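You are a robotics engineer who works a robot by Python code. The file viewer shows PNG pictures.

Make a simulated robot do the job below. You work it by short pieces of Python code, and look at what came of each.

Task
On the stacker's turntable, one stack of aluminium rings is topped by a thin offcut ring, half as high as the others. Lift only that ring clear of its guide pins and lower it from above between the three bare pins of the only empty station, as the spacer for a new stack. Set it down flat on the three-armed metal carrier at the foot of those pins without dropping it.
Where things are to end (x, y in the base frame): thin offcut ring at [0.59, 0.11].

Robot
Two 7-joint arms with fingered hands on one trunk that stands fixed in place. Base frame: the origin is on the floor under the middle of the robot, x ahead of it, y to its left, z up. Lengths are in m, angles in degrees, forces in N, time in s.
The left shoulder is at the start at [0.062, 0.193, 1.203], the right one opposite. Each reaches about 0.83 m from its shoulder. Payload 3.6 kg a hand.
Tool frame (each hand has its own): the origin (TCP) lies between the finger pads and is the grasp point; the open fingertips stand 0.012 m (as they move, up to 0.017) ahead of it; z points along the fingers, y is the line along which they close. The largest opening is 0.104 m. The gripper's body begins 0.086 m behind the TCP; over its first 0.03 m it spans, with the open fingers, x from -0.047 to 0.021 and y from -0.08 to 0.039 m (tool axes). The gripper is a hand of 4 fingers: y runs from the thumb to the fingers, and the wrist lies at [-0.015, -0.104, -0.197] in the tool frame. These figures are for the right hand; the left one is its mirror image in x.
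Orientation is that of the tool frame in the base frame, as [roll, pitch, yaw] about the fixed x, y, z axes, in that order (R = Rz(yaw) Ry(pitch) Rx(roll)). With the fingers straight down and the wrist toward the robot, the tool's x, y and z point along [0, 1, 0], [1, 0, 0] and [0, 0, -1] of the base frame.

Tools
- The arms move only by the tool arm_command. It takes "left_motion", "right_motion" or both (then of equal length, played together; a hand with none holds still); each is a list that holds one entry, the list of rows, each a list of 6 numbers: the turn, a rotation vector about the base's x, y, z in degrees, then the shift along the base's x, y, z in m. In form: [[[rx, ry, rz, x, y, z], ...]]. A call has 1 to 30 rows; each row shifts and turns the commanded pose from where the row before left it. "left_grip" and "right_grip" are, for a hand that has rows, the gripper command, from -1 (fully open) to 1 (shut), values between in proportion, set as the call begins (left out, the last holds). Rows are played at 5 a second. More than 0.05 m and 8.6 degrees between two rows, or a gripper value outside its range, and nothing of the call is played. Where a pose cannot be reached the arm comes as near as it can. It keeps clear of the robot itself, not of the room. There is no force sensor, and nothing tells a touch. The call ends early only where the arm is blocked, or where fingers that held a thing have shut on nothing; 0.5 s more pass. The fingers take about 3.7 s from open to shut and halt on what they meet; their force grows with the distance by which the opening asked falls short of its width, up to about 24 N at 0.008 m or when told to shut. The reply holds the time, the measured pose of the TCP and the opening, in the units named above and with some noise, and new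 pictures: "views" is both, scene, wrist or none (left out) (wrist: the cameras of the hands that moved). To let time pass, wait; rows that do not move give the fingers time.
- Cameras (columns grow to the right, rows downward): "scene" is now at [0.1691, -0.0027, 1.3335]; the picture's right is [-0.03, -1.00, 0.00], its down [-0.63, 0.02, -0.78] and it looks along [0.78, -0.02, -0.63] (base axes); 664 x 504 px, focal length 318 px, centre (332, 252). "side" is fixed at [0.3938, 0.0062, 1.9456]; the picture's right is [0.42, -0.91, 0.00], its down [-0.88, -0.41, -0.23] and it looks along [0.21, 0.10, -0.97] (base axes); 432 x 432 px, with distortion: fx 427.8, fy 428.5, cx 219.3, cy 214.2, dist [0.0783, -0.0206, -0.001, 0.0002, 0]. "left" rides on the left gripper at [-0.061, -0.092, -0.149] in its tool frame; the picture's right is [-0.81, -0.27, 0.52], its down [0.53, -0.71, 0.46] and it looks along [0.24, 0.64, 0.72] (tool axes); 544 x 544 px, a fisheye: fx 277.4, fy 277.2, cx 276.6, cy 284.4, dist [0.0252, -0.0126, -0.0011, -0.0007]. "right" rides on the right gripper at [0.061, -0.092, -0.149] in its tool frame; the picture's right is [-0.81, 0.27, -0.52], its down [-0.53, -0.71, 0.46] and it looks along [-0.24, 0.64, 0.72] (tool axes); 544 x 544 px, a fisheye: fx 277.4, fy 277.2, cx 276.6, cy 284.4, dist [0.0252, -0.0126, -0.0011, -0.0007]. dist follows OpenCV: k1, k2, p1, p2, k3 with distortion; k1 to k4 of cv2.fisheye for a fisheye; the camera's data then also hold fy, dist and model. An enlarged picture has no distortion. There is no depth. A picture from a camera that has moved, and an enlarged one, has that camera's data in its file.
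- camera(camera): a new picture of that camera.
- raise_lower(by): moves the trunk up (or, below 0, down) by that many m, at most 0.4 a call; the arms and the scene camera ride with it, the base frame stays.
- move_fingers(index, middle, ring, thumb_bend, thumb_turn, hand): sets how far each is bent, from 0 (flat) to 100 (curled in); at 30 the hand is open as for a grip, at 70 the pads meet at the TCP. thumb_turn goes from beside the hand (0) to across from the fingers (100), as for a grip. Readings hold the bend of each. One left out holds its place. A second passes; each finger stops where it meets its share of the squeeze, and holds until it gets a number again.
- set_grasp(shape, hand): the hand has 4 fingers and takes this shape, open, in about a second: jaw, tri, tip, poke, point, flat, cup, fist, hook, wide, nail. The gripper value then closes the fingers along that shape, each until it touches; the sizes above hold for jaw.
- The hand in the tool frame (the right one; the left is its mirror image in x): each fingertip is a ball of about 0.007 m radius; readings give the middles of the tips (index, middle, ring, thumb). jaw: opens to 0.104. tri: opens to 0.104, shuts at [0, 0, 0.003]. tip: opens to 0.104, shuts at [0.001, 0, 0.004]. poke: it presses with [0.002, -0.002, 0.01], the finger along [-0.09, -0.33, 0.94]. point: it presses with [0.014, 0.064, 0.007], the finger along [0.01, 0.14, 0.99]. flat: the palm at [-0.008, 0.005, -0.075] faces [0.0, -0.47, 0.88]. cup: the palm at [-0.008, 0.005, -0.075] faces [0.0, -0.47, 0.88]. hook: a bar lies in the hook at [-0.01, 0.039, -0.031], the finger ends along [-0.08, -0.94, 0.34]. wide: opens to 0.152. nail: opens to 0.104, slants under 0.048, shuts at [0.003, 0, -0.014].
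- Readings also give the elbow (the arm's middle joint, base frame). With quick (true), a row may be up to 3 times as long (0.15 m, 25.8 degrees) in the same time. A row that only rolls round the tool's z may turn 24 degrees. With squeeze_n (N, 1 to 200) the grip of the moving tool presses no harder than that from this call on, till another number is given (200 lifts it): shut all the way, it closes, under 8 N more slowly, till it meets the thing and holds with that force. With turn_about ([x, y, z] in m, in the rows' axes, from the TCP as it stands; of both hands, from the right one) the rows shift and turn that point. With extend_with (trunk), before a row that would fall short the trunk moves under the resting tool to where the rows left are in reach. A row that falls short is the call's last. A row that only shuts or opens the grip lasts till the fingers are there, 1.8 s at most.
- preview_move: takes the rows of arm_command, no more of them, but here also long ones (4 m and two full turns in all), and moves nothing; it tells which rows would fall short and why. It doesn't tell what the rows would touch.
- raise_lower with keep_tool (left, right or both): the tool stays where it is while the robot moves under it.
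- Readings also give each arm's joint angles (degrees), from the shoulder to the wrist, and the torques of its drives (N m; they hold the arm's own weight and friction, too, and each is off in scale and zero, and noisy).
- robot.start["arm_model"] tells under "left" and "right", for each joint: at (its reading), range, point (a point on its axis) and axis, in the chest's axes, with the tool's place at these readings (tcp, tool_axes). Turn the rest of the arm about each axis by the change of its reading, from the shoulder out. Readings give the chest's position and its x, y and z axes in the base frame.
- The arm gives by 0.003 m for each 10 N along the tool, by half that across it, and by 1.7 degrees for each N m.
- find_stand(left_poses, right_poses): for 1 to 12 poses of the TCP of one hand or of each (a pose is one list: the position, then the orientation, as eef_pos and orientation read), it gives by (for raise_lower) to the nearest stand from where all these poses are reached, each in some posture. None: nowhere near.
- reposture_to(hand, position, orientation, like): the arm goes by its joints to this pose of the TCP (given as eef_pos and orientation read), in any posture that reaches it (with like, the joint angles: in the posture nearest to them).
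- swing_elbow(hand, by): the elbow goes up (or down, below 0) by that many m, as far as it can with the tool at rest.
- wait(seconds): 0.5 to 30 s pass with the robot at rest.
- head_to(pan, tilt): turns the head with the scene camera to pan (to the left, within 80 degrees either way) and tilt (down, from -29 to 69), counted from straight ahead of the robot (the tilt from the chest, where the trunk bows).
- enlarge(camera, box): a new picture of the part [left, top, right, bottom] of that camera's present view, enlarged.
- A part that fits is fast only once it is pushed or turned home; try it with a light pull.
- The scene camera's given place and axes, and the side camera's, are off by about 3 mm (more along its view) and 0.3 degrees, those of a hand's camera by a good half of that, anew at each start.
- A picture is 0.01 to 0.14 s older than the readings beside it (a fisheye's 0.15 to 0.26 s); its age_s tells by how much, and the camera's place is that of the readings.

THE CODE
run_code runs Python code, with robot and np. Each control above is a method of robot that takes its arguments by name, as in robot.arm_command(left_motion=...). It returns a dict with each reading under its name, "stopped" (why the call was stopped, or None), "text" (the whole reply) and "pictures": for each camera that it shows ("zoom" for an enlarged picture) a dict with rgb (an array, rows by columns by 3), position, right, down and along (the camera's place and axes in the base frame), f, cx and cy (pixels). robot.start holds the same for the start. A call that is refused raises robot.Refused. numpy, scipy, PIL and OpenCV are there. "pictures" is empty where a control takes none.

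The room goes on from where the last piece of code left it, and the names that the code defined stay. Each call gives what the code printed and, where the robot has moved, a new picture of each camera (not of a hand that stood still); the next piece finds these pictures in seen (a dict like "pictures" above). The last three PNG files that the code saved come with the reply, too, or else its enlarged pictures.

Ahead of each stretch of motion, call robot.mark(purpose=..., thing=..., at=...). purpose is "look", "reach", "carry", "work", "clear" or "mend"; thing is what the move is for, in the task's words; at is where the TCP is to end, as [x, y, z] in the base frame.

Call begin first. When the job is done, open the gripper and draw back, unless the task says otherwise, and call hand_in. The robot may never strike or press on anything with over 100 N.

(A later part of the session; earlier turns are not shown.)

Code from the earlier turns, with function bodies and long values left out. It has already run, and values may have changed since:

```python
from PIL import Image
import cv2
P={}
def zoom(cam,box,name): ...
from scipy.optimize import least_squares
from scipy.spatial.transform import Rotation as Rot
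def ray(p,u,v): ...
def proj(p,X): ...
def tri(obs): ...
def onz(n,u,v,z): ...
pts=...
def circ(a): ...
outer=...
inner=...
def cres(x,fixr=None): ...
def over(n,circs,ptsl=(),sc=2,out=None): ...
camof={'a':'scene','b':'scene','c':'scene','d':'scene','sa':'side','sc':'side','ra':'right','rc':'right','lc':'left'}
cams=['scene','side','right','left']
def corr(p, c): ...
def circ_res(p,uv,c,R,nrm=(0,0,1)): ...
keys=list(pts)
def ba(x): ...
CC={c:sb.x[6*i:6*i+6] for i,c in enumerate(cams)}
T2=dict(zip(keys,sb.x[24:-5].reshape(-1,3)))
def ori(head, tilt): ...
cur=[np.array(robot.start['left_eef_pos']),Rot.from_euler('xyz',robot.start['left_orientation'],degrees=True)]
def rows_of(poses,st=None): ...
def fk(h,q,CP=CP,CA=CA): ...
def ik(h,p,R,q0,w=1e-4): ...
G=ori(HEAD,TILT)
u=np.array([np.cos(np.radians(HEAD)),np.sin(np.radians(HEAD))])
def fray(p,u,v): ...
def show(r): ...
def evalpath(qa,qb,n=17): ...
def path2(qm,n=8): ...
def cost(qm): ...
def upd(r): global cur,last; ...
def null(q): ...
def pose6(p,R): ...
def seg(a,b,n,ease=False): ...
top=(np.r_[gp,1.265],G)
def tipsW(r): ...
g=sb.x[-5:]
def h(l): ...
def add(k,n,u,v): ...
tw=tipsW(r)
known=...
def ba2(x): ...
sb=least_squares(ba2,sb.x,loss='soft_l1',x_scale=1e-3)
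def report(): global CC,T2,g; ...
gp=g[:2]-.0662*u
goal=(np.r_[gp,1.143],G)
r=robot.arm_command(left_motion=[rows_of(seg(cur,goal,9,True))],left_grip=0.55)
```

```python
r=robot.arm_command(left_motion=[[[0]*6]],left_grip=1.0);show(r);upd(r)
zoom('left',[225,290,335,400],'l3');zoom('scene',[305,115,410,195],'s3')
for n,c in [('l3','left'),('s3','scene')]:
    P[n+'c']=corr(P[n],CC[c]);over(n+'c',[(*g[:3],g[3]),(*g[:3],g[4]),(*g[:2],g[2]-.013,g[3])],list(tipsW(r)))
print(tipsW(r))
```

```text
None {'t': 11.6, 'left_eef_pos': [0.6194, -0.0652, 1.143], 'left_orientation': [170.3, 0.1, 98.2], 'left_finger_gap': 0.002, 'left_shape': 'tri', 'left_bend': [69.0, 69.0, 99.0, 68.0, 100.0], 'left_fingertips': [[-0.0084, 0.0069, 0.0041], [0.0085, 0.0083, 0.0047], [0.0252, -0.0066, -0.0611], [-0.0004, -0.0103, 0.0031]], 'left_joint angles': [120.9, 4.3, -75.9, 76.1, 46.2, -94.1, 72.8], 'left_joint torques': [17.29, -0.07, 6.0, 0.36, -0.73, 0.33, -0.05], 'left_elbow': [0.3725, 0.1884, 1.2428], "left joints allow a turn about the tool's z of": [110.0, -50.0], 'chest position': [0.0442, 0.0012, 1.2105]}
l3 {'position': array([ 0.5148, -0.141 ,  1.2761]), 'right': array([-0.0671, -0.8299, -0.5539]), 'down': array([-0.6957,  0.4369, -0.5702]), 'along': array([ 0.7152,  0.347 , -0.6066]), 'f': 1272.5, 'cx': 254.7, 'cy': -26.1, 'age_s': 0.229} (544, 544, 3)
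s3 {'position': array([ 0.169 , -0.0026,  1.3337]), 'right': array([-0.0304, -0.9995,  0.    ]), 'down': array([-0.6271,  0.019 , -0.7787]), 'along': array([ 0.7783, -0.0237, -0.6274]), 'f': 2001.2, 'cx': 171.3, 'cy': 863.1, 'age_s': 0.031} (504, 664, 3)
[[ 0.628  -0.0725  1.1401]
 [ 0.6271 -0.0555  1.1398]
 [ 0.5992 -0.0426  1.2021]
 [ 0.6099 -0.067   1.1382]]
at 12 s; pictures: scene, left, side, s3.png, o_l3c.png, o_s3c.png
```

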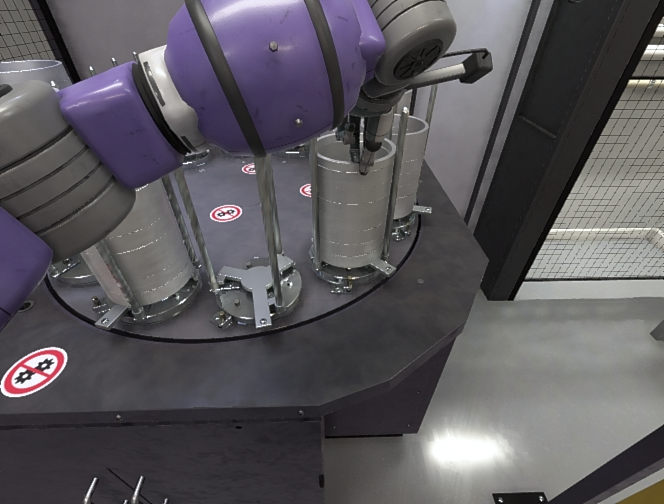

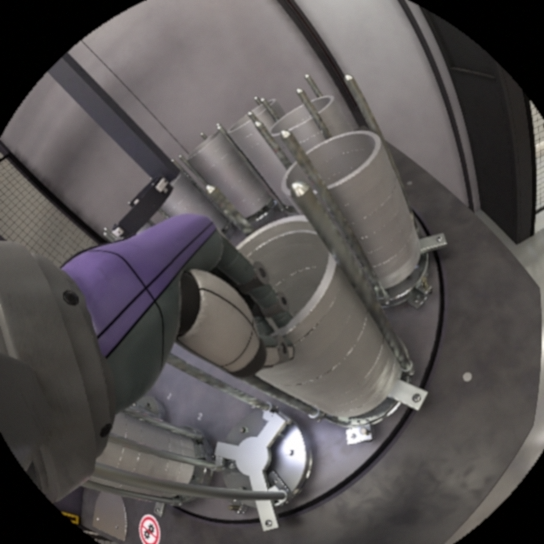

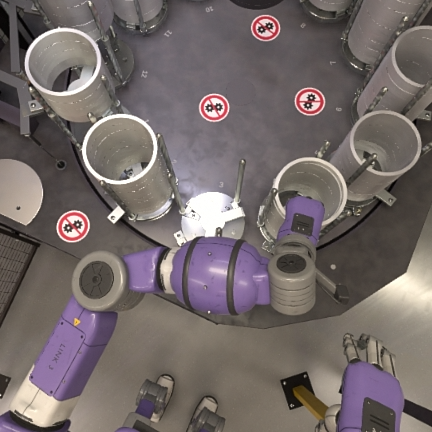

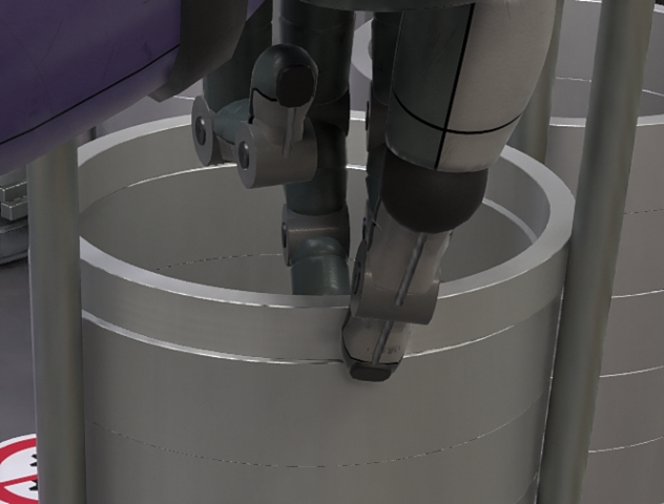

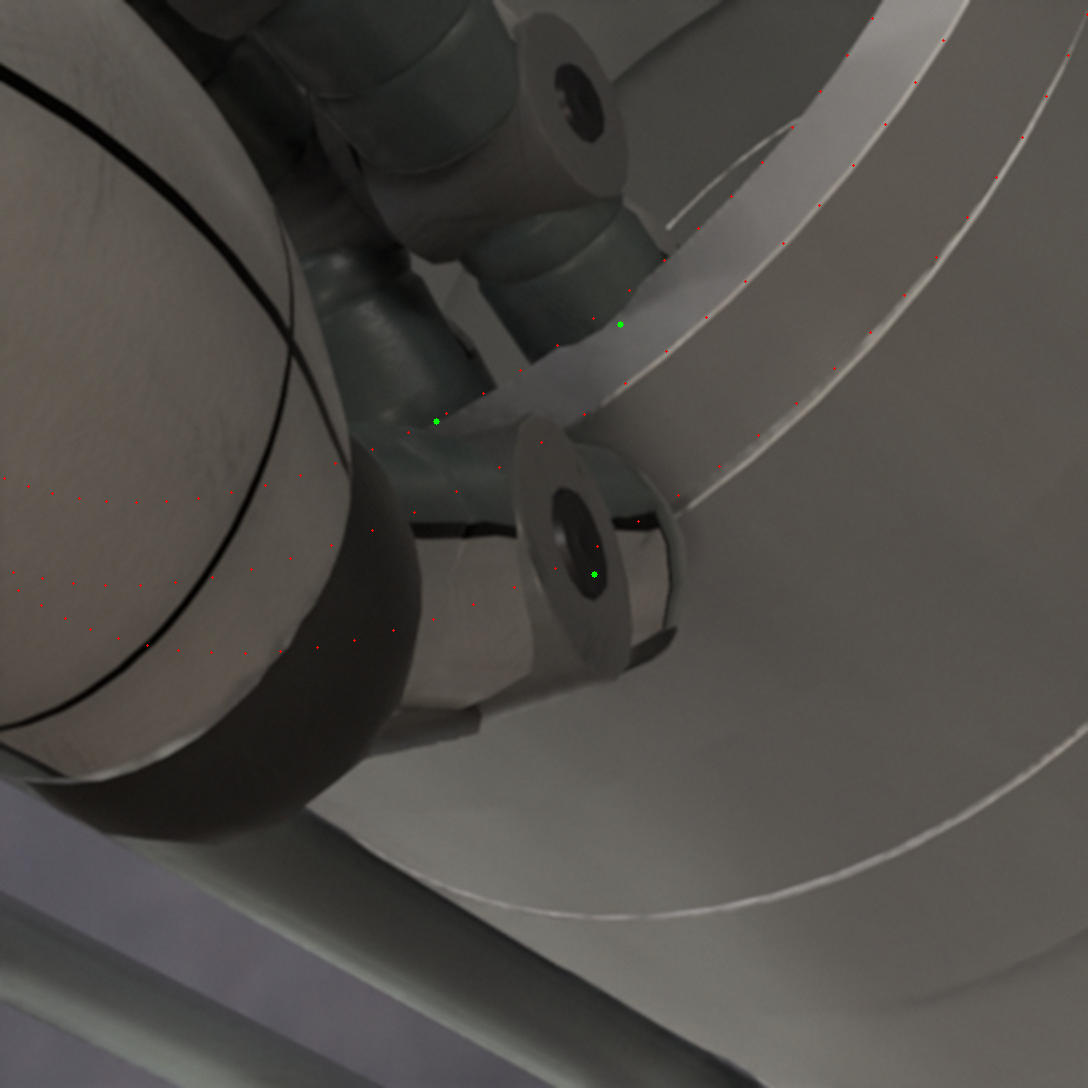

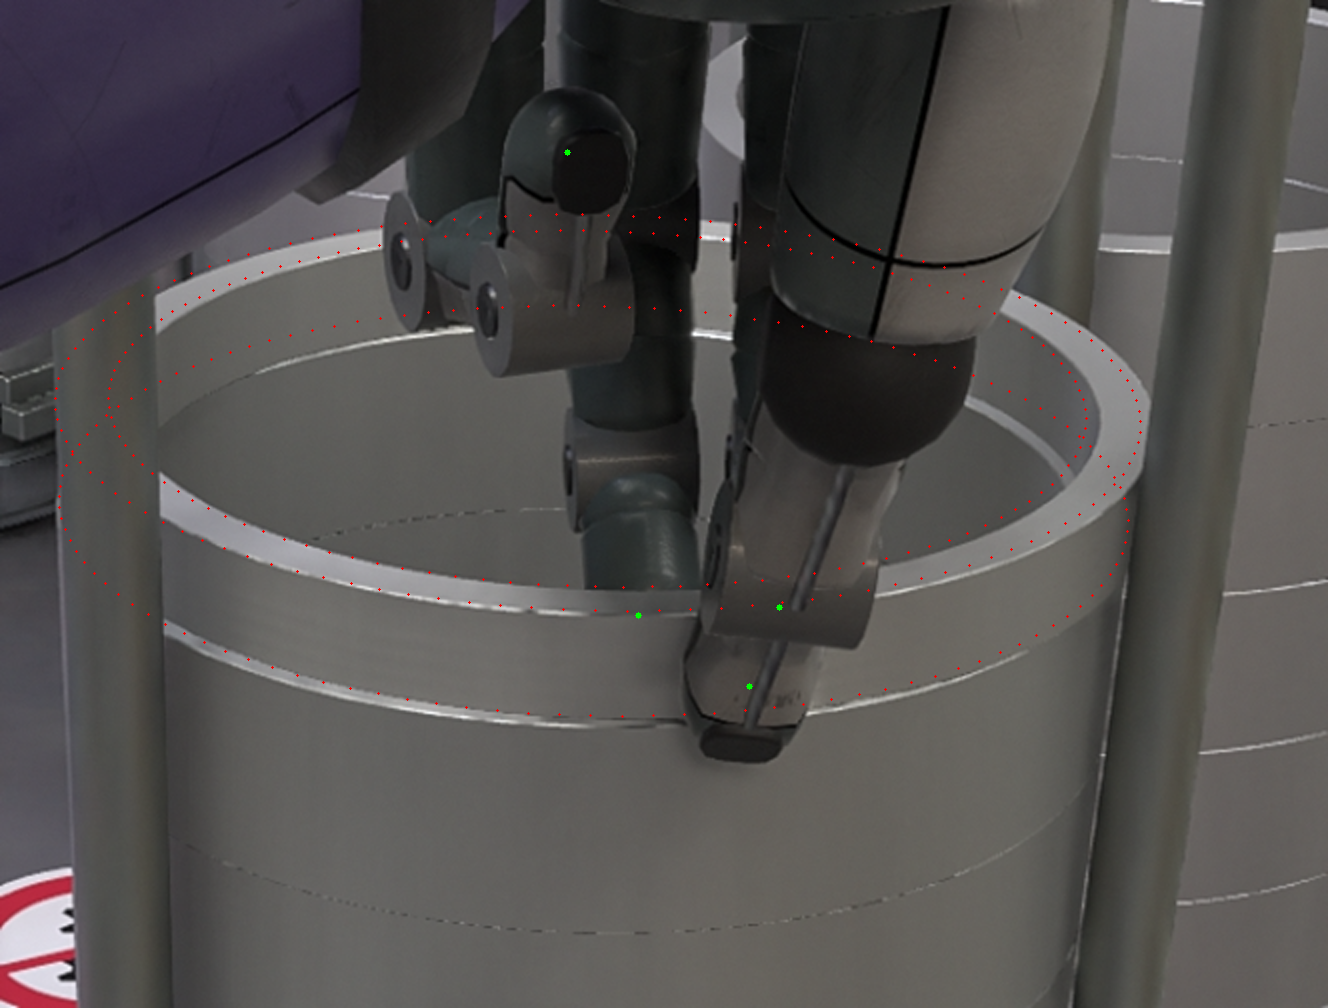

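```python
robot.mark(purpose='carry',thing='thin offcut ring',at=[.529,.136,.956])
goal=(cur[0]+[-.001,.001,.03],cur[1])
r=robot.arm_command(left_motion=[rows_of(seg(cur,goal,5,True))]);show(r);upd(r)
zoom('left',[215,200,375,400],'l4');zoom('scene',[300,95,415,190],'s4');zoom('side',[260,145,365,245],'t4');
```

```text
None {'t': 13.0, 'left_eef_pos': [0.6199, -0.0637, 1.1728], 'left_orientation': [170.6, 0.2, 97.6], 'left_finger_gap': 0.002, 'left_shape': 'tri', 'left_bend': [69.0, 69.0, 100.0, 68.0, 100.0], 'left_fingertips': [[-0.0071, 0.0069, 0.0047], [0.007, 0.0077, 0.0033], [0.0254, -0.0037, -0.0652], [-0.001, -0.009, 0.0019]], 'left_joint angles': [123.6, 3.4, -73.7, 73.5, 47.8, -95.3, 69.7], 'left_joint torques': [18.3, -0.41, 6.25, -0.17, -0.84, 0.37, -0.07], 'left_elbow': [0.3715, 0.184, 1.2566], "left joints allow a turn about the tool's z of": [100.0, -50.0], 'chest position': [0.0442, 0.0011, 1.2105]}
l4 {'position': array([ 0.5127, -0.1413,  1.3042]), 'right': array([-0.0769, -0.8291, -0.5537]), 'down': array([-0.6936,  0.4435, -0.5676]), 'along': array([ 0.7163,  0.3404, -0.6092]), 'f': 690.7, 'cx': 219.0, 'cy': 225.5, 'age_s': 0.228} (544, 544, 3)
s4 {'position': array([ 0.169 , -0.0027,  1.3337]), 'right': array([-0.0304, -0.9995, -0.0001]), 'down': array([-0.6271,  0.0191, -0.7787]), 'along': array([ 0.7783, -0.0236, -0.6274]), 'f': 1685.2, 'cx': 196.7, 'cy': 832.9, 'age_s': 0.031} (504, 664, 3)
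t4 {'position': array([0.3938, 0.0062, 1.9456]), 'right': array([ 0.4168, -0.909 ,  0.    ]), 'down': array([-0.8845, -0.4056, -0.2303]), 'along': array([ 0.2093,  0.096 , -0.9731]), 'f': 1780.7, 'cx': -168.9, 'cy': 295.3, 'age_s': 0.021} (432, 432, 3)
at 13 s; pictures: scene, left, side, l4.png, s4.png, t4.png
```

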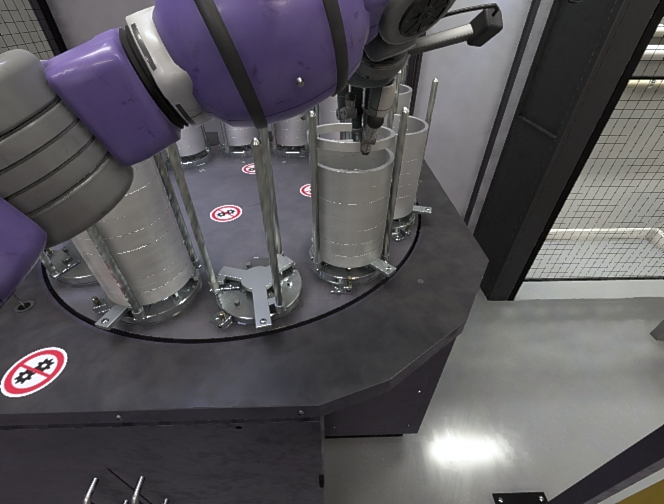

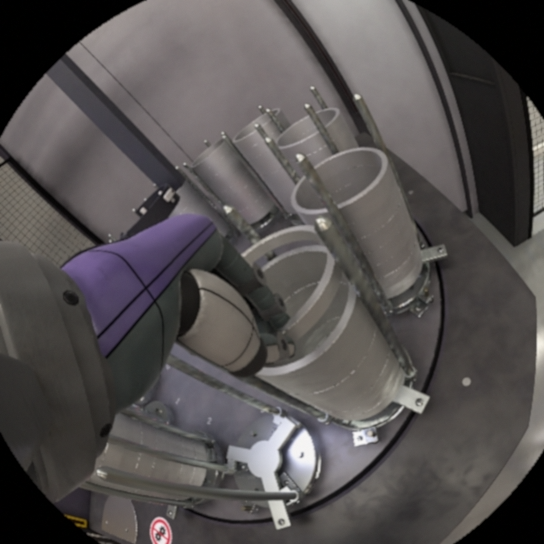

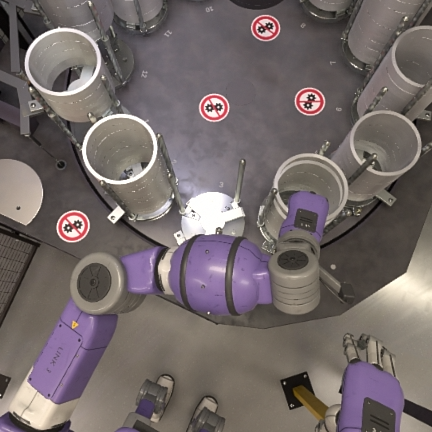

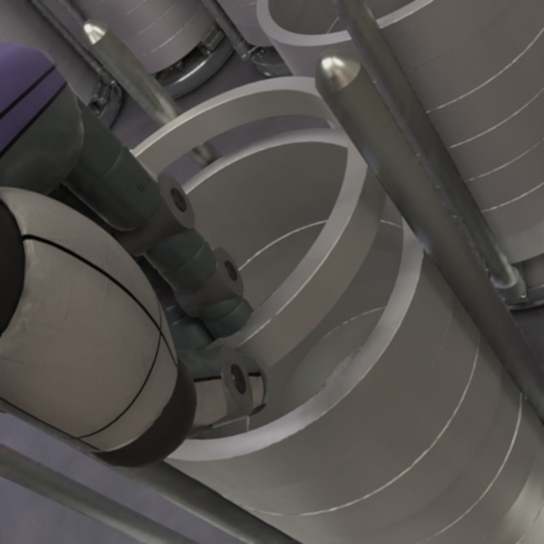

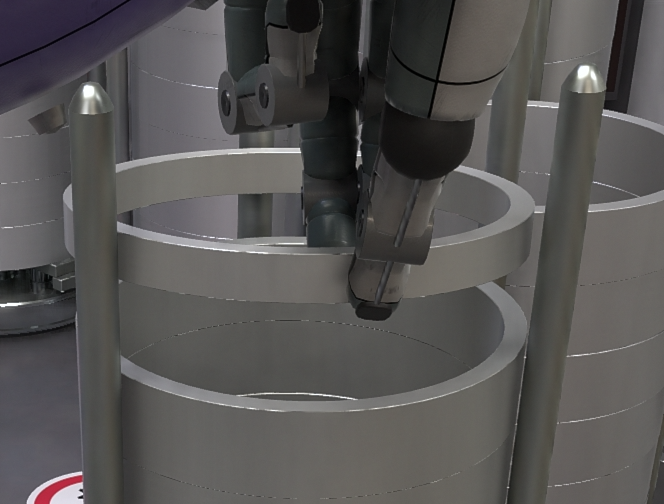

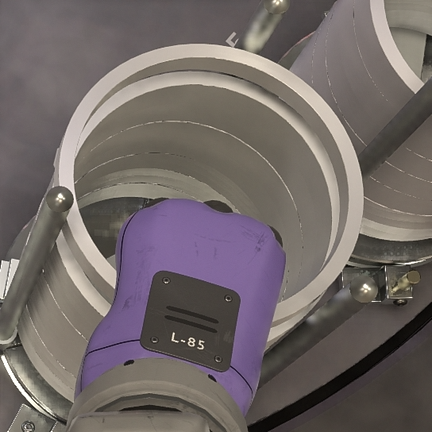

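```python
RO,RI,HH=.0699,.063,.013
def fitring(obs,x0):
    # obs: (picture, camera, radius, depth under the top, points)
    def f(x):
        n=np.array([x[3],x[4],1.]);n/=np.linalg.norm(n);r_=[]
        for nm,c,R,dz,l in obs: r_+=circ_res(corr(P[nm],CC[c]),np.array(l,float),x[:3]-dz*n,R,n)
        return r_
    s=least_squares(f,np.r_[x0,0,0],x_scale=[1e-3]*3+[.01]*2,loss='soft_l1');print('centre',s.x[:3],'normal lean deg',np.degrees(np.arctan(s.x[3:])),'rms',np.sqrt((s.fun**2).mean()));return s.x
x=fitring([('s4','scene',RO,0,[(270,148),(535,205),(310,254),(64,197),(180,246),(470,240)]),('s4','scene',RO,HH,[(310,303),(180,292)]),('s4','scene',RI,HH,[(270,193)]),
('t4','side',RO,0,[(198,43),(363,200),(58,172)]),('t4','side',RI,0,[(198,58),(348,200),(74,178)]),
('l4','left',RO,0,[(295,77),(132,151),(367,167),(300,291)]),('l4','left',RI,0,[(290,89),(349,150)])],[.685,-.055,1.175])
```

```text
centre [ 0.6835 -0.0526  1.1687] normal lean deg [ 5.8002 -1.3166] rms 1.9362530607877708
at 13 s; pictures: none, as the robot has not moved
```

```python
for n in ['c','sc','rc','lc','l1t']: P[n+'c']=corr(P[n],CC[camof[n]])
TC=np.array([.5916,.1126])
for nm,o in {'hex':[('cc',235,299),('scc',149,306),('rcc',226,423),('lcc',205,456)],'brass':[('cc',170,348),('scc',112,330),('rcc',176,433),('lcc',208,493),('l1tc',302,400)],
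 'armL1':[('cc',180,152),('scc',144,192),('rcc',254,343),('l1tc',266.5,222.5)],'armL2':[('cc',154,185),('scc',126,212),('rcc',228,353),('l1tc',262,255)],
 'armR1':[('cc',441,110),('scc',296,222),('lcc',203,318),('l1tc',377,156)],'armR2':[('cc',472,132),('scc',302,250),('lcc',233,321),('l1tc',399,176)]}.items():
    X,e=tri(o);d=X[:2]-TC;print(nm,X,e,np.linalg.norm(d),np.degrees(np.arctan2(d[1],d[0])))
def inhand(x):
    n=np.array([x[3],x[4],1.]);n/=np.linalg.norm(n)
    return cur[1].inv().apply(x[:3]-cur[0]),cur[1].inv().apply(n)
cT,nT=inhand(x)
def level(head):
    R=ori(head,10);n=R.apply(nT);ax=np.cross(n,[0,0,1]);return Rot.from_rotvec(ax/np.linalg.norm(ax)*np.arcsin(np.linalg.norm(ax)))*R
H=level(-19);print(H.as_euler('xyz',degrees=True))
def at(z): return (np.r_[TC,z]-H.apply(cT),H)
print(at(1.26),at(.958))
way=[(cur[0]+[0,0,.1],cur[1]),at(1.27),at(1.2),at(1.1),at(1.0),at(.95)]
print(robot.preview_move(left_motion=[rows_of(way)])['text'])
p,_=at(.958)
Hh=ori(-19,0)
for k in ['T_left','T_near','T_far']: print(k,Hh.inv().apply(T2[k]-p))
q=np.array(r['left_joint angles'])
for p,R in way:
    q,e=ik('left',np.array(p),R,q);print(np.round(q),round(e,4),fk('left',q)[2][[3,5]].ravel(),p+R.apply([-.061,-.092,-.149]))
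```

```text
hex [0.5446 0.1427 0.935 ] [0.0013 0.0007 0.0021 0.0016] 0.055841553734521356 147.371680160236
brass [0.5155 0.1598 0.9385] [0.0004 0.0006 0.0008 0.0008 0.0006] 0.0895894790312606 148.17495991382333
armL1 [0.6244 0.1817 0.9438] [0.0014 0.0021 0.0013 0.0006] 0.07652329881200232 64.6228910690487
armL2 [0.603  0.1879 0.9431] [0.0014 0.0017 0.0009 0.0008] 0.07612143266090116 81.37317983752243
armR1 [0.6513 0.0676 0.9437] [0.0006 0.002  0.0008 0.0015] 0.07477958019843896 -37.00464110234725
armR2 [0.6332 0.0522 0.9452] [0.0005 0.0004 0.0006 0.0003] 0.07334392904768708 -55.49104601330582
[165.0221   2.2634  70.9016]
(array([0.5296, 0.1312, 1.2579]), Rotation.from_matrix(array([[ 0.3269,  0.9162,  0.2317],
                            [ 0.9442, -0.3064, -0.1206],
                            [-0.0395,  0.2582, -0.9653]]))) (array([0.5296, 0.1312, 0.9559]), Rotation.from_matrix(array([[ 0.3269,  0.9162,  0.2317],
                            [ 0.9442, -0.3064, -0.1206],
                            [-0.0395,  0.2582, -0.9653]])))
every row is in reach
left fingertips at the last pose, as now bent (base frame): [[0.534, 0.122, 0.946], [0.539, 0.135, 0.947], [0.518, 0.164, 1.01], [0.521, 0.133, 0.944]]
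T_left [ 0.0727  0.0321 -0.2569]
T_near [-0.0606  0.0203 -0.2569]
T_far [-0.0041  0.1415 -0.2571]
[ 131.   -4.  -61.   58.   45. -101.   56.] 0.0 [ 0.3567  0.1461  1.2997  0.4838 -0.066   1.4502] [ 0.5138 -0.1389  1.405 ]
[115.  42. -43. 108.  69. -94.  38.] 0.0 [0.3078 0.3857 1.2247 0.3932 0.2012 1.4307] [0.3909 0.1197 1.3904]
[105.  47. -45. 116.  65. -88.  41.] 0.0 [0.2908 0.4056 1.1832 0.3932 0.2012 1.3607] [0.3909 0.1197 1.3204]
[ 90.  52. -48. 124.  54. -77.  43.] 0.0 [0.2605 0.4245 1.133  0.3932 0.2012 1.2607] [0.3909 0.1197 1.2204]
[ 77.  54. -52. 124.  41. -65.  46.] 0.0 [0.2315 0.4308 1.0906 0.3932 0.2012 1.1607] [0.3909 0.1197 1.1204]
[ 70.  54. -55. 122.  34. -59.  47.] 0.0 [0.2192 0.4291 1.071  0.3932 0.2012 1.1107] [0.3909 0.1197 1.0704]
at 13 s; pictures: scene, side
```

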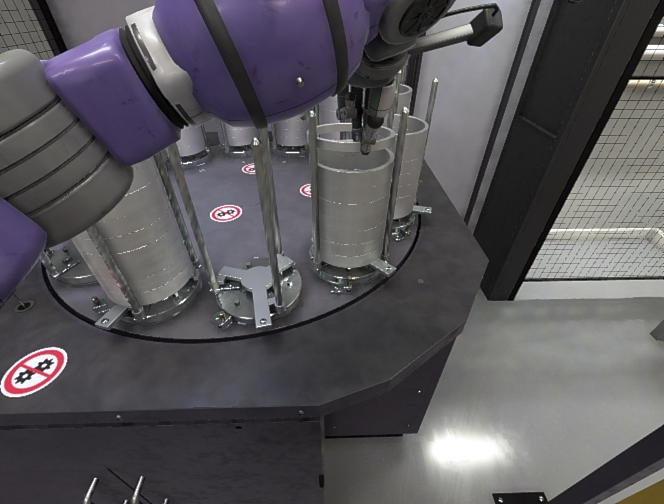

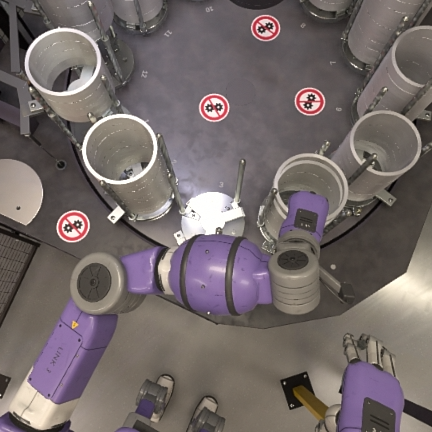

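```python
a=(cur[0]+[0,0,.085],cur[1]);b=at(1.255)
poses=[(cur[0]+[0,0,z],cur[1]) for z in (.007,.018,.031,.045,.059,.073,.085)]
n=14
for i,(p,R) in enumerate(seg(a,b,n,True)):
    t=(i+1)/n;poses.append((p+[0,0,.022*np.sin(np.pi*t)**.7 if t<1 else 0],R))
r=robot.arm_command(left_motion=[rows_of(poses)]);show(r);upd(r)
zoom('left',[215,200,375,400],'l5');zoom('scene',[135,60,290,170],'s5');zoom('side',[150,135,265,250],'t5');
```

```text
None {'t': 17.7, 'left_eef_pos': [0.529, 0.131, 1.2532], 'left_orientation': [164.8, 2.0, 71.1], 'left_finger_gap': 0.002, 'left_shape': 'tri', 'left_bend': [70.0, 69.0, 100.0, 69.0, 100.0], 'left_fingertips': [[-0.0058, 0.007, 0.0037], [0.0128, 0.0082, 0.0037], [0.0254, -0.0037, -0.0652], [0.0006, -0.0095, 0.0033]], 'left_joint angles': [119.2, 46.7, -52.4, 110.0, 72.1, -87.6, 40.8], 'left_joint torques': [13.9, -1.34, 6.22, -0.95, -0.51, 0.83, -0.08], 'left_elbow': [0.2906, 0.4047, 1.2361], "left joints allow a turn about the tool's z of": [120.0, -160.0], 'chest position': [0.0443, 0.0012, 1.2105]}
l5 {'position': array([0.392 , 0.1179, 1.3764]), 'right': array([-0.3917, -0.7434, -0.5422]), 'down': array([-0.3746,  0.667 , -0.644 ]), 'along': array([ 0.8404, -0.0491, -0.5397]), 'f': 690.7, 'cx': 219.0, 'cy': 225.5, 'age_s': 0.209} (544, 544, 3)
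s5 {'position': array([ 0.1691, -0.0026,  1.3336]), 'right': array([-0.0303, -0.9995,  0.    ]), 'down': array([-0.6272,  0.019 , -0.7786]), 'along': array([ 0.7783, -0.0236, -0.6275]), 'f': 1360.8, 'cx': 843.9, 'cy': 838.9, 'age_s': 0.045} (504, 664, 3)
t5 {'position': array([0.3938, 0.0062, 1.9456]), 'right': array([ 0.4168, -0.909 ,  0.    ]), 'down': array([-0.8845, -0.4056, -0.2303]), 'along': array([ 0.2093,  0.096 , -0.9731]), 'f': 1610.5, 'cx': 260.1, 'cy': 297.1, 'age_s': 0.036} (432, 432, 3)
at 18 s; pictures: scene, left, side, l5.png, s5.png, t5.png
```

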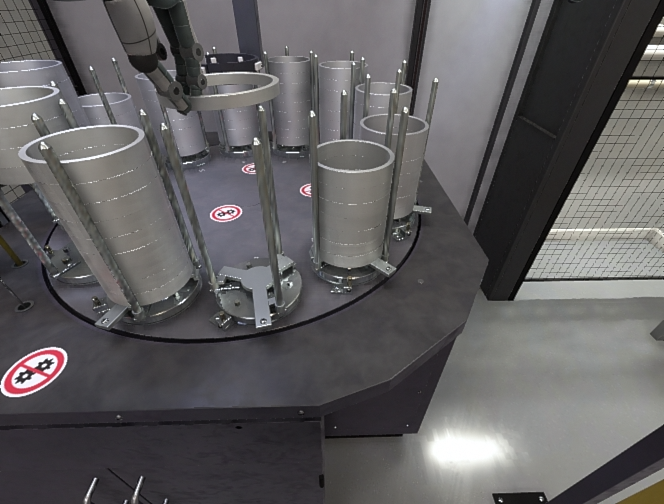

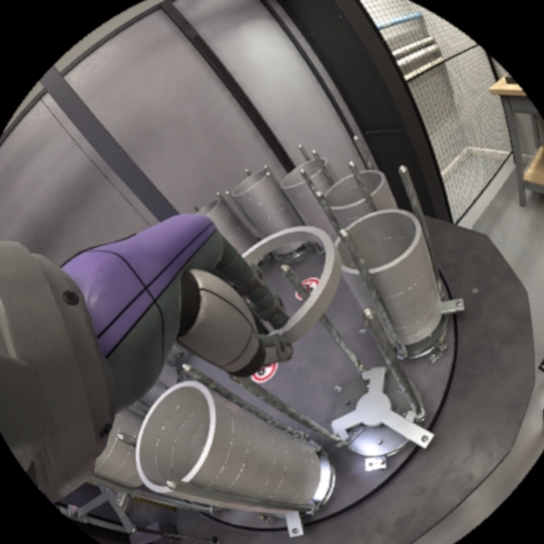

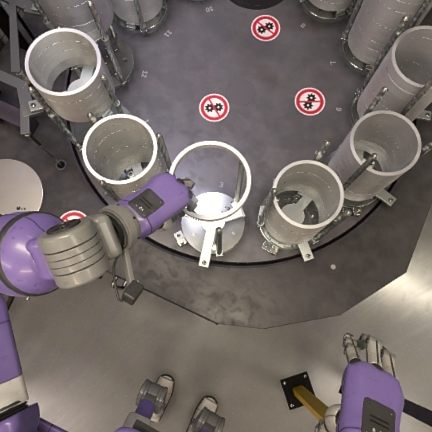

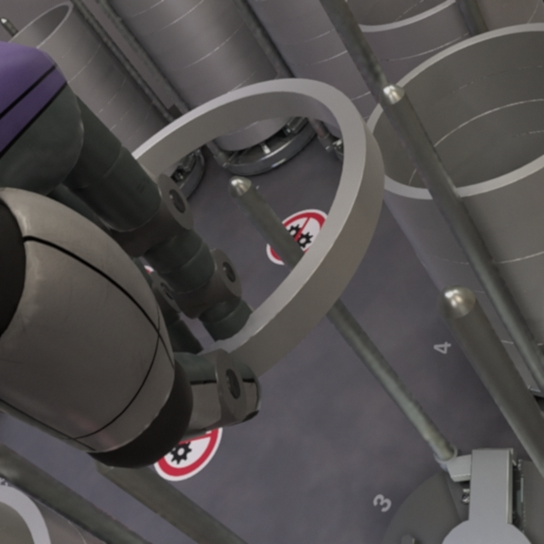

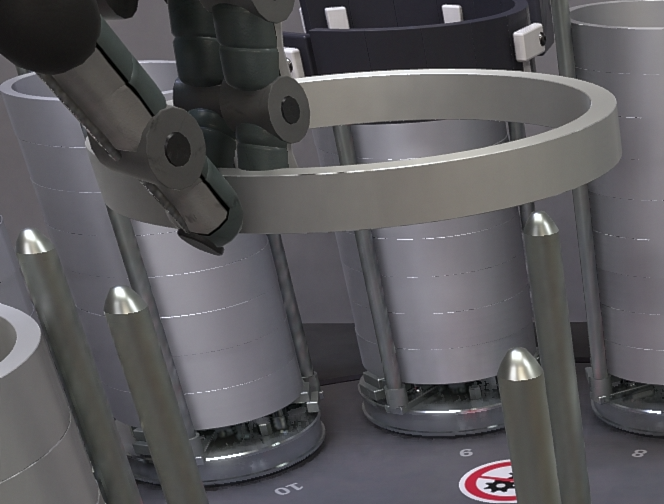

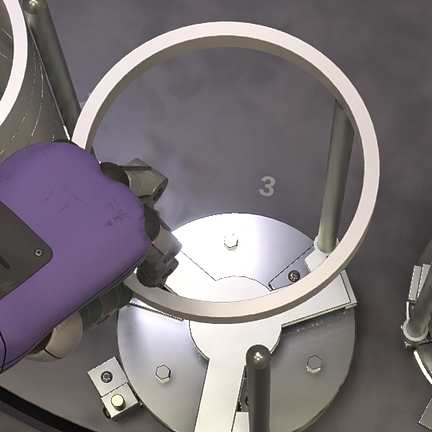

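```python
x=fitring([('s5','scene',RO,0,[(440,69),(617,101),(330,173),(500,152),(560,76)]),('s5','scene',RO,HH,[(300,233),(450,218)]),('s5','scene',RI,HH,[(440,120)]),('s5','scene',RI,0,[(592,102)]),
('t5','side',RO,0,[(224,21),(380,170),(226,317),(72,145)]),('t5','side',RI,0,[(224,36),(364,170),(226,302)]),
('l5','left',RO,0,[(295,78),(132,152),(366,155),(300,290)]),('l5','left',RI,0,[(285,91),(344,152)])],[.59,.11,1.25])
print(inhand(x),cT,nT)
def ringpts(x,R,dz,n=90):
    nr=np.array([x[3],x[4],1.]);nr/=np.linalg.norm(nr);e1=np.cross([0,1,0],nr);e1/=np.linalg.norm(e1);e2=np.cross(nr,e1);th=np.linspace(0,2*np.pi,n)
    return x[:3]-dz*nr+R*(np.outer(np.cos(th),e1)+np.outer(np.sin(th),e2))
def over2(n,c,x,extra=()):
    p=corr(P[n],CC[c]);P[n+'c']=p;im=cv2.resize(p['rgb'],None,fx=2,fy=2,interpolation=cv2.INTER_CUBIC).copy()
    for u_,v_ in proj(p,np.r_[ringpts(x,RO,0),ringpts(x,RI,0),ringpts(x,RO,HH)]): cv2.circle(im,(int(round(u_*2)),int(round(v_*2))),1,(255,0,0),-1)
    for X in extra:
        u_,v_=proj(p,X);cv2.circle(im,(int(round(u_*2)),int(round(v_*2))),3,(0,255,0),-1)
    Image.fromarray(im).save('o_'+n+'.png')
for n,c in [('l5','left'),('s5','scene'),('t5','side')]: over2(n,c,x,[T2[k] for k in ['T_left','T_near','T_far']])
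print(tri([('l5c',236,180),('s5c',539,213)]),tri([('l5c',452,294),('s5c',519,349),('t5c',259,351)]),onz('s5c',121,287,1.2128))
```

```text
centre [0.5943 0.1142 1.2552] normal lean deg [0.3478 1.5506] rms 1.2430120704824206
(array([0.0052, 0.0654, 0.0156]), array([-0.0073,  0.2593, -0.9658])) [0.0026 0.063  0.0146] [-0.0395  0.2582 -0.9653]
(array([0.662 , 0.0812, 1.2125]), array([0.0005, 0.0005])) (array([0.5307, 0.0678, 1.2116]), array([0.0011, 0.0009, 0.0008])) [0.5838 0.189  1.2128]
at 18 s; pictures: o_l5.png, o_s5.png, o_t5.png
```

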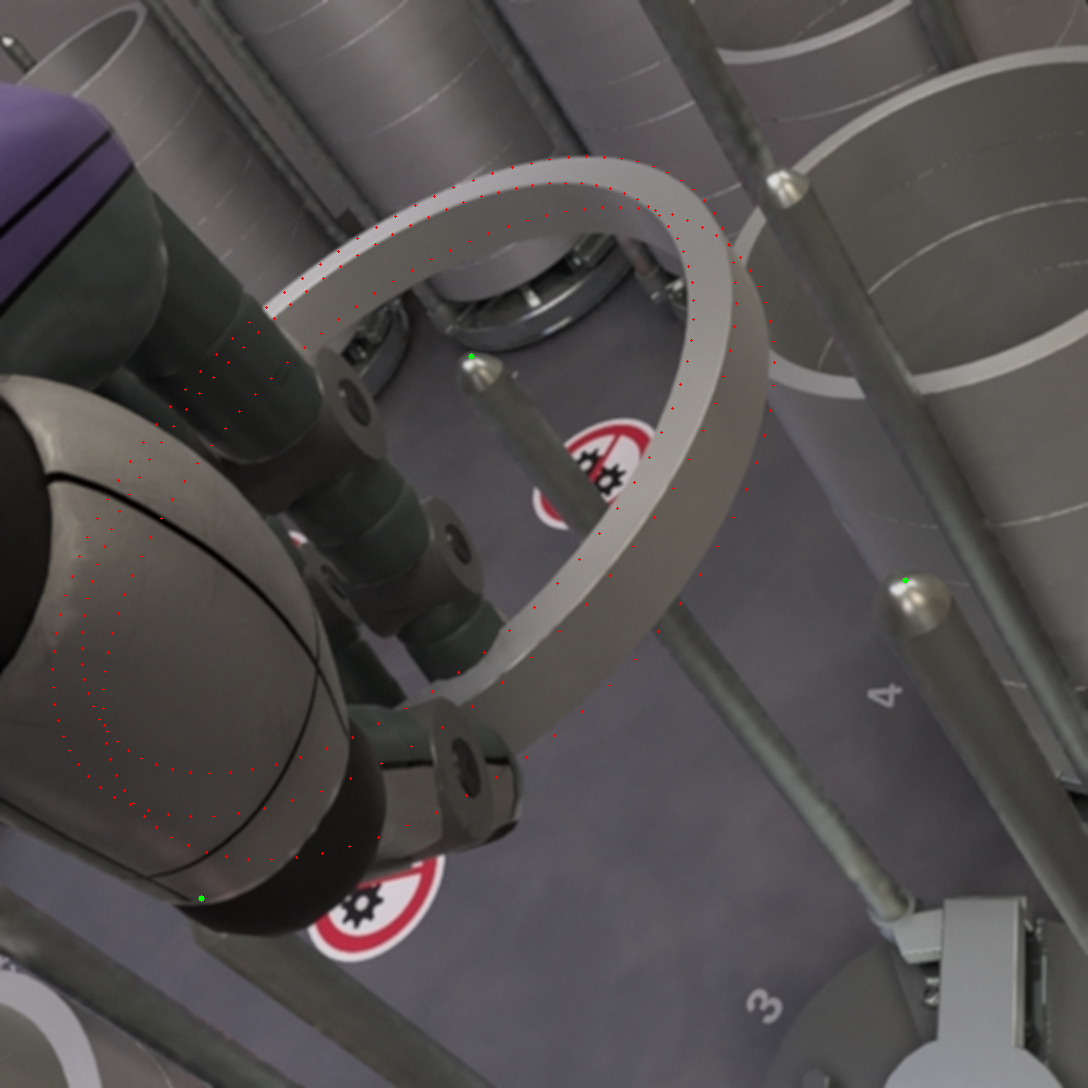

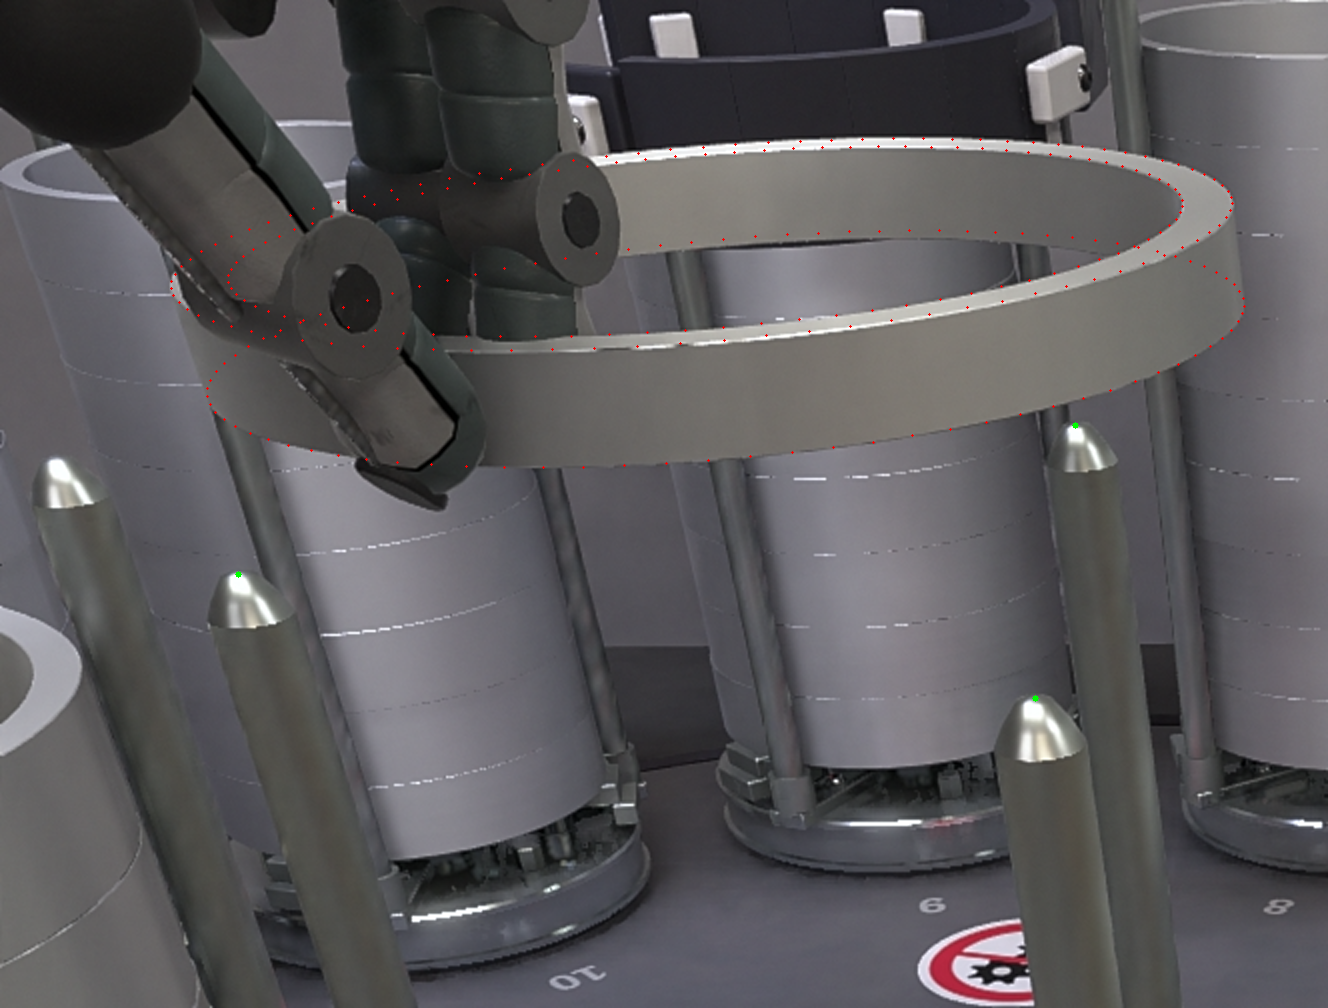

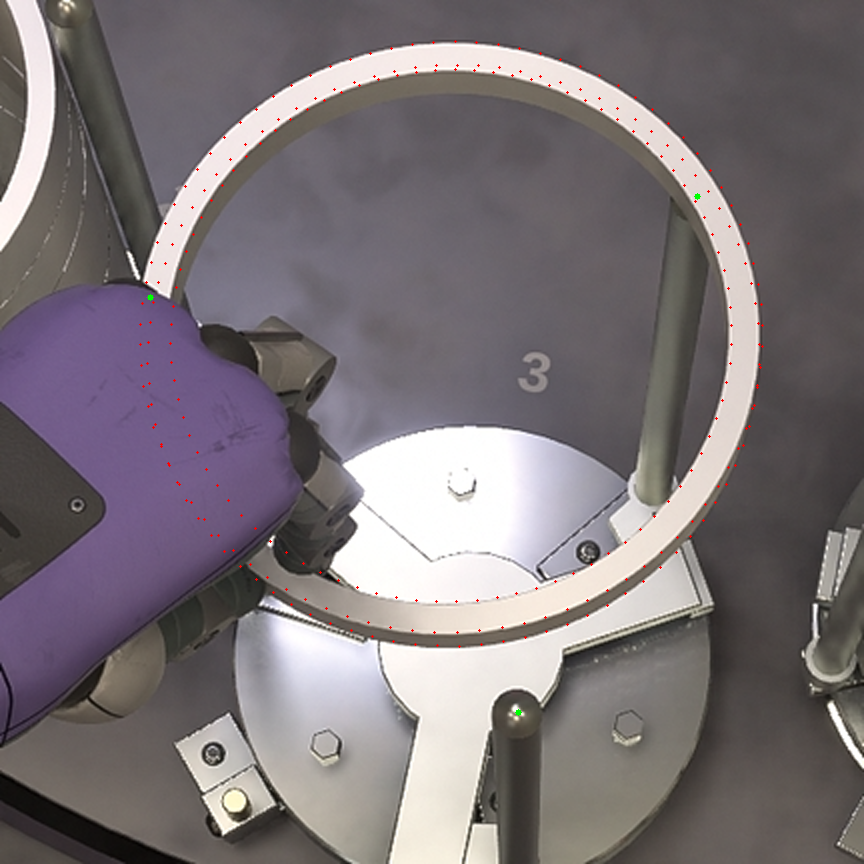

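```python
TC=np.array([.5919,.1127])
cT,nT=inhand(x);nT=.6*nT+.4*np.array([-.0395,.2582,-.9653]);nT/=np.linalg.norm(nT)
H=level(-19);print(H.as_euler('xyz',degrees=True))
poses=seg(cur,at(1.237),3)+[at(z) for z in (1.231,1.226,1.221,1.216,1.211,1.205,1.198,1.19)]
r=robot.arm_command(left_motion=[rows_of(poses)]);show(r);upd(r)
zoom('left',[215,200,375,400],'l6');zoom('scene',[145,95,295,205],'s6');zoom('side',[150,135,265,250],'t6');
def pred():
    n=cur[1].apply(nT);return np.r_[cur[0]+cur[1].apply(cT),n[:2]/n[2]]
xp=pred();print(xp)
for n,c in [('l6','left'),('s6','scene'),('t6','side')]: over2(n,c,xp,[T2[k] for k in ['T_left','T_near','T_far']])
```

```text
[164.9939   1.1577  70.9494]
None {'t': 20.4, 'left_eef_pos': [0.5277, 0.1312, 1.1862], 'left_orientation': [164.7, 1.5, 71.3], 'left_finger_gap': 0.002, 'left_shape': 'tri', 'left_bend': [66.0, 69.0, 100.0, 68.0, 100.0], 'left_fingertips': [[-0.0126, 0.0086, 0.0047], [0.0098, 0.0088, 0.0039], [0.0254, -0.0037, -0.0652], [-0.001, -0.0096, 0.0021]], 'left_joint angles': [110.2, 51.0, -53.9, 118.4, 65.9, -82.2, 44.3], 'left_joint torques': [13.95, -1.72, 6.05, 0.53, 0.01, 0.98, -0.03], 'left_elbow': [0.2776, 0.4192, 1.2038], "left joints allow a turn about the tool's z of": [190.0, -160.0], 'chest position': [0.0445, 0.0013, 1.2104]}
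l6 {'position': array([0.3875, 0.1157, 1.3094]), 'right': array([-0.3862, -0.7412, -0.5491]), 'down': array([-0.373 ,  0.6699, -0.6419]), 'along': array([ 0.8436, -0.0431, -0.5353]), 'f': 690.7, 'cx': 219.0, 'cy': 225.5, 'age_s': 0.208} (544, 544, 3)
s6 {'position': array([ 0.1694, -0.0025,  1.3336]), 'right': array([-0.0304, -0.9995,  0.0001]), 'down': array([-0.6273,  0.019 , -0.7785]), 'along': array([ 0.7781, -0.0237, -0.6276]), 'f': 1406.1, 'cx': 827.8, 'cy': 703.5, 'age_s': 0.044} (504, 664, 3)
t6 {'position': array([0.3938, 0.0062, 1.9456]), 'right': array([ 0.4168, -0.909 ,  0.    ]), 'down': array([-0.8845, -0.4056, -0.2303]), 'along': array([ 0.2093,  0.096 , -0.9731]), 'f': 1610.5, 'cx': 260.1, 'cy': 297.1, 'age_s': 0.035} (432, 432, 3)
[ 0.593   0.1146  1.1883 -0.0029  0.0073]
at 20 s; pictures: scene, left, side, o_l6.png, o_s6.png, o_t6.png
```

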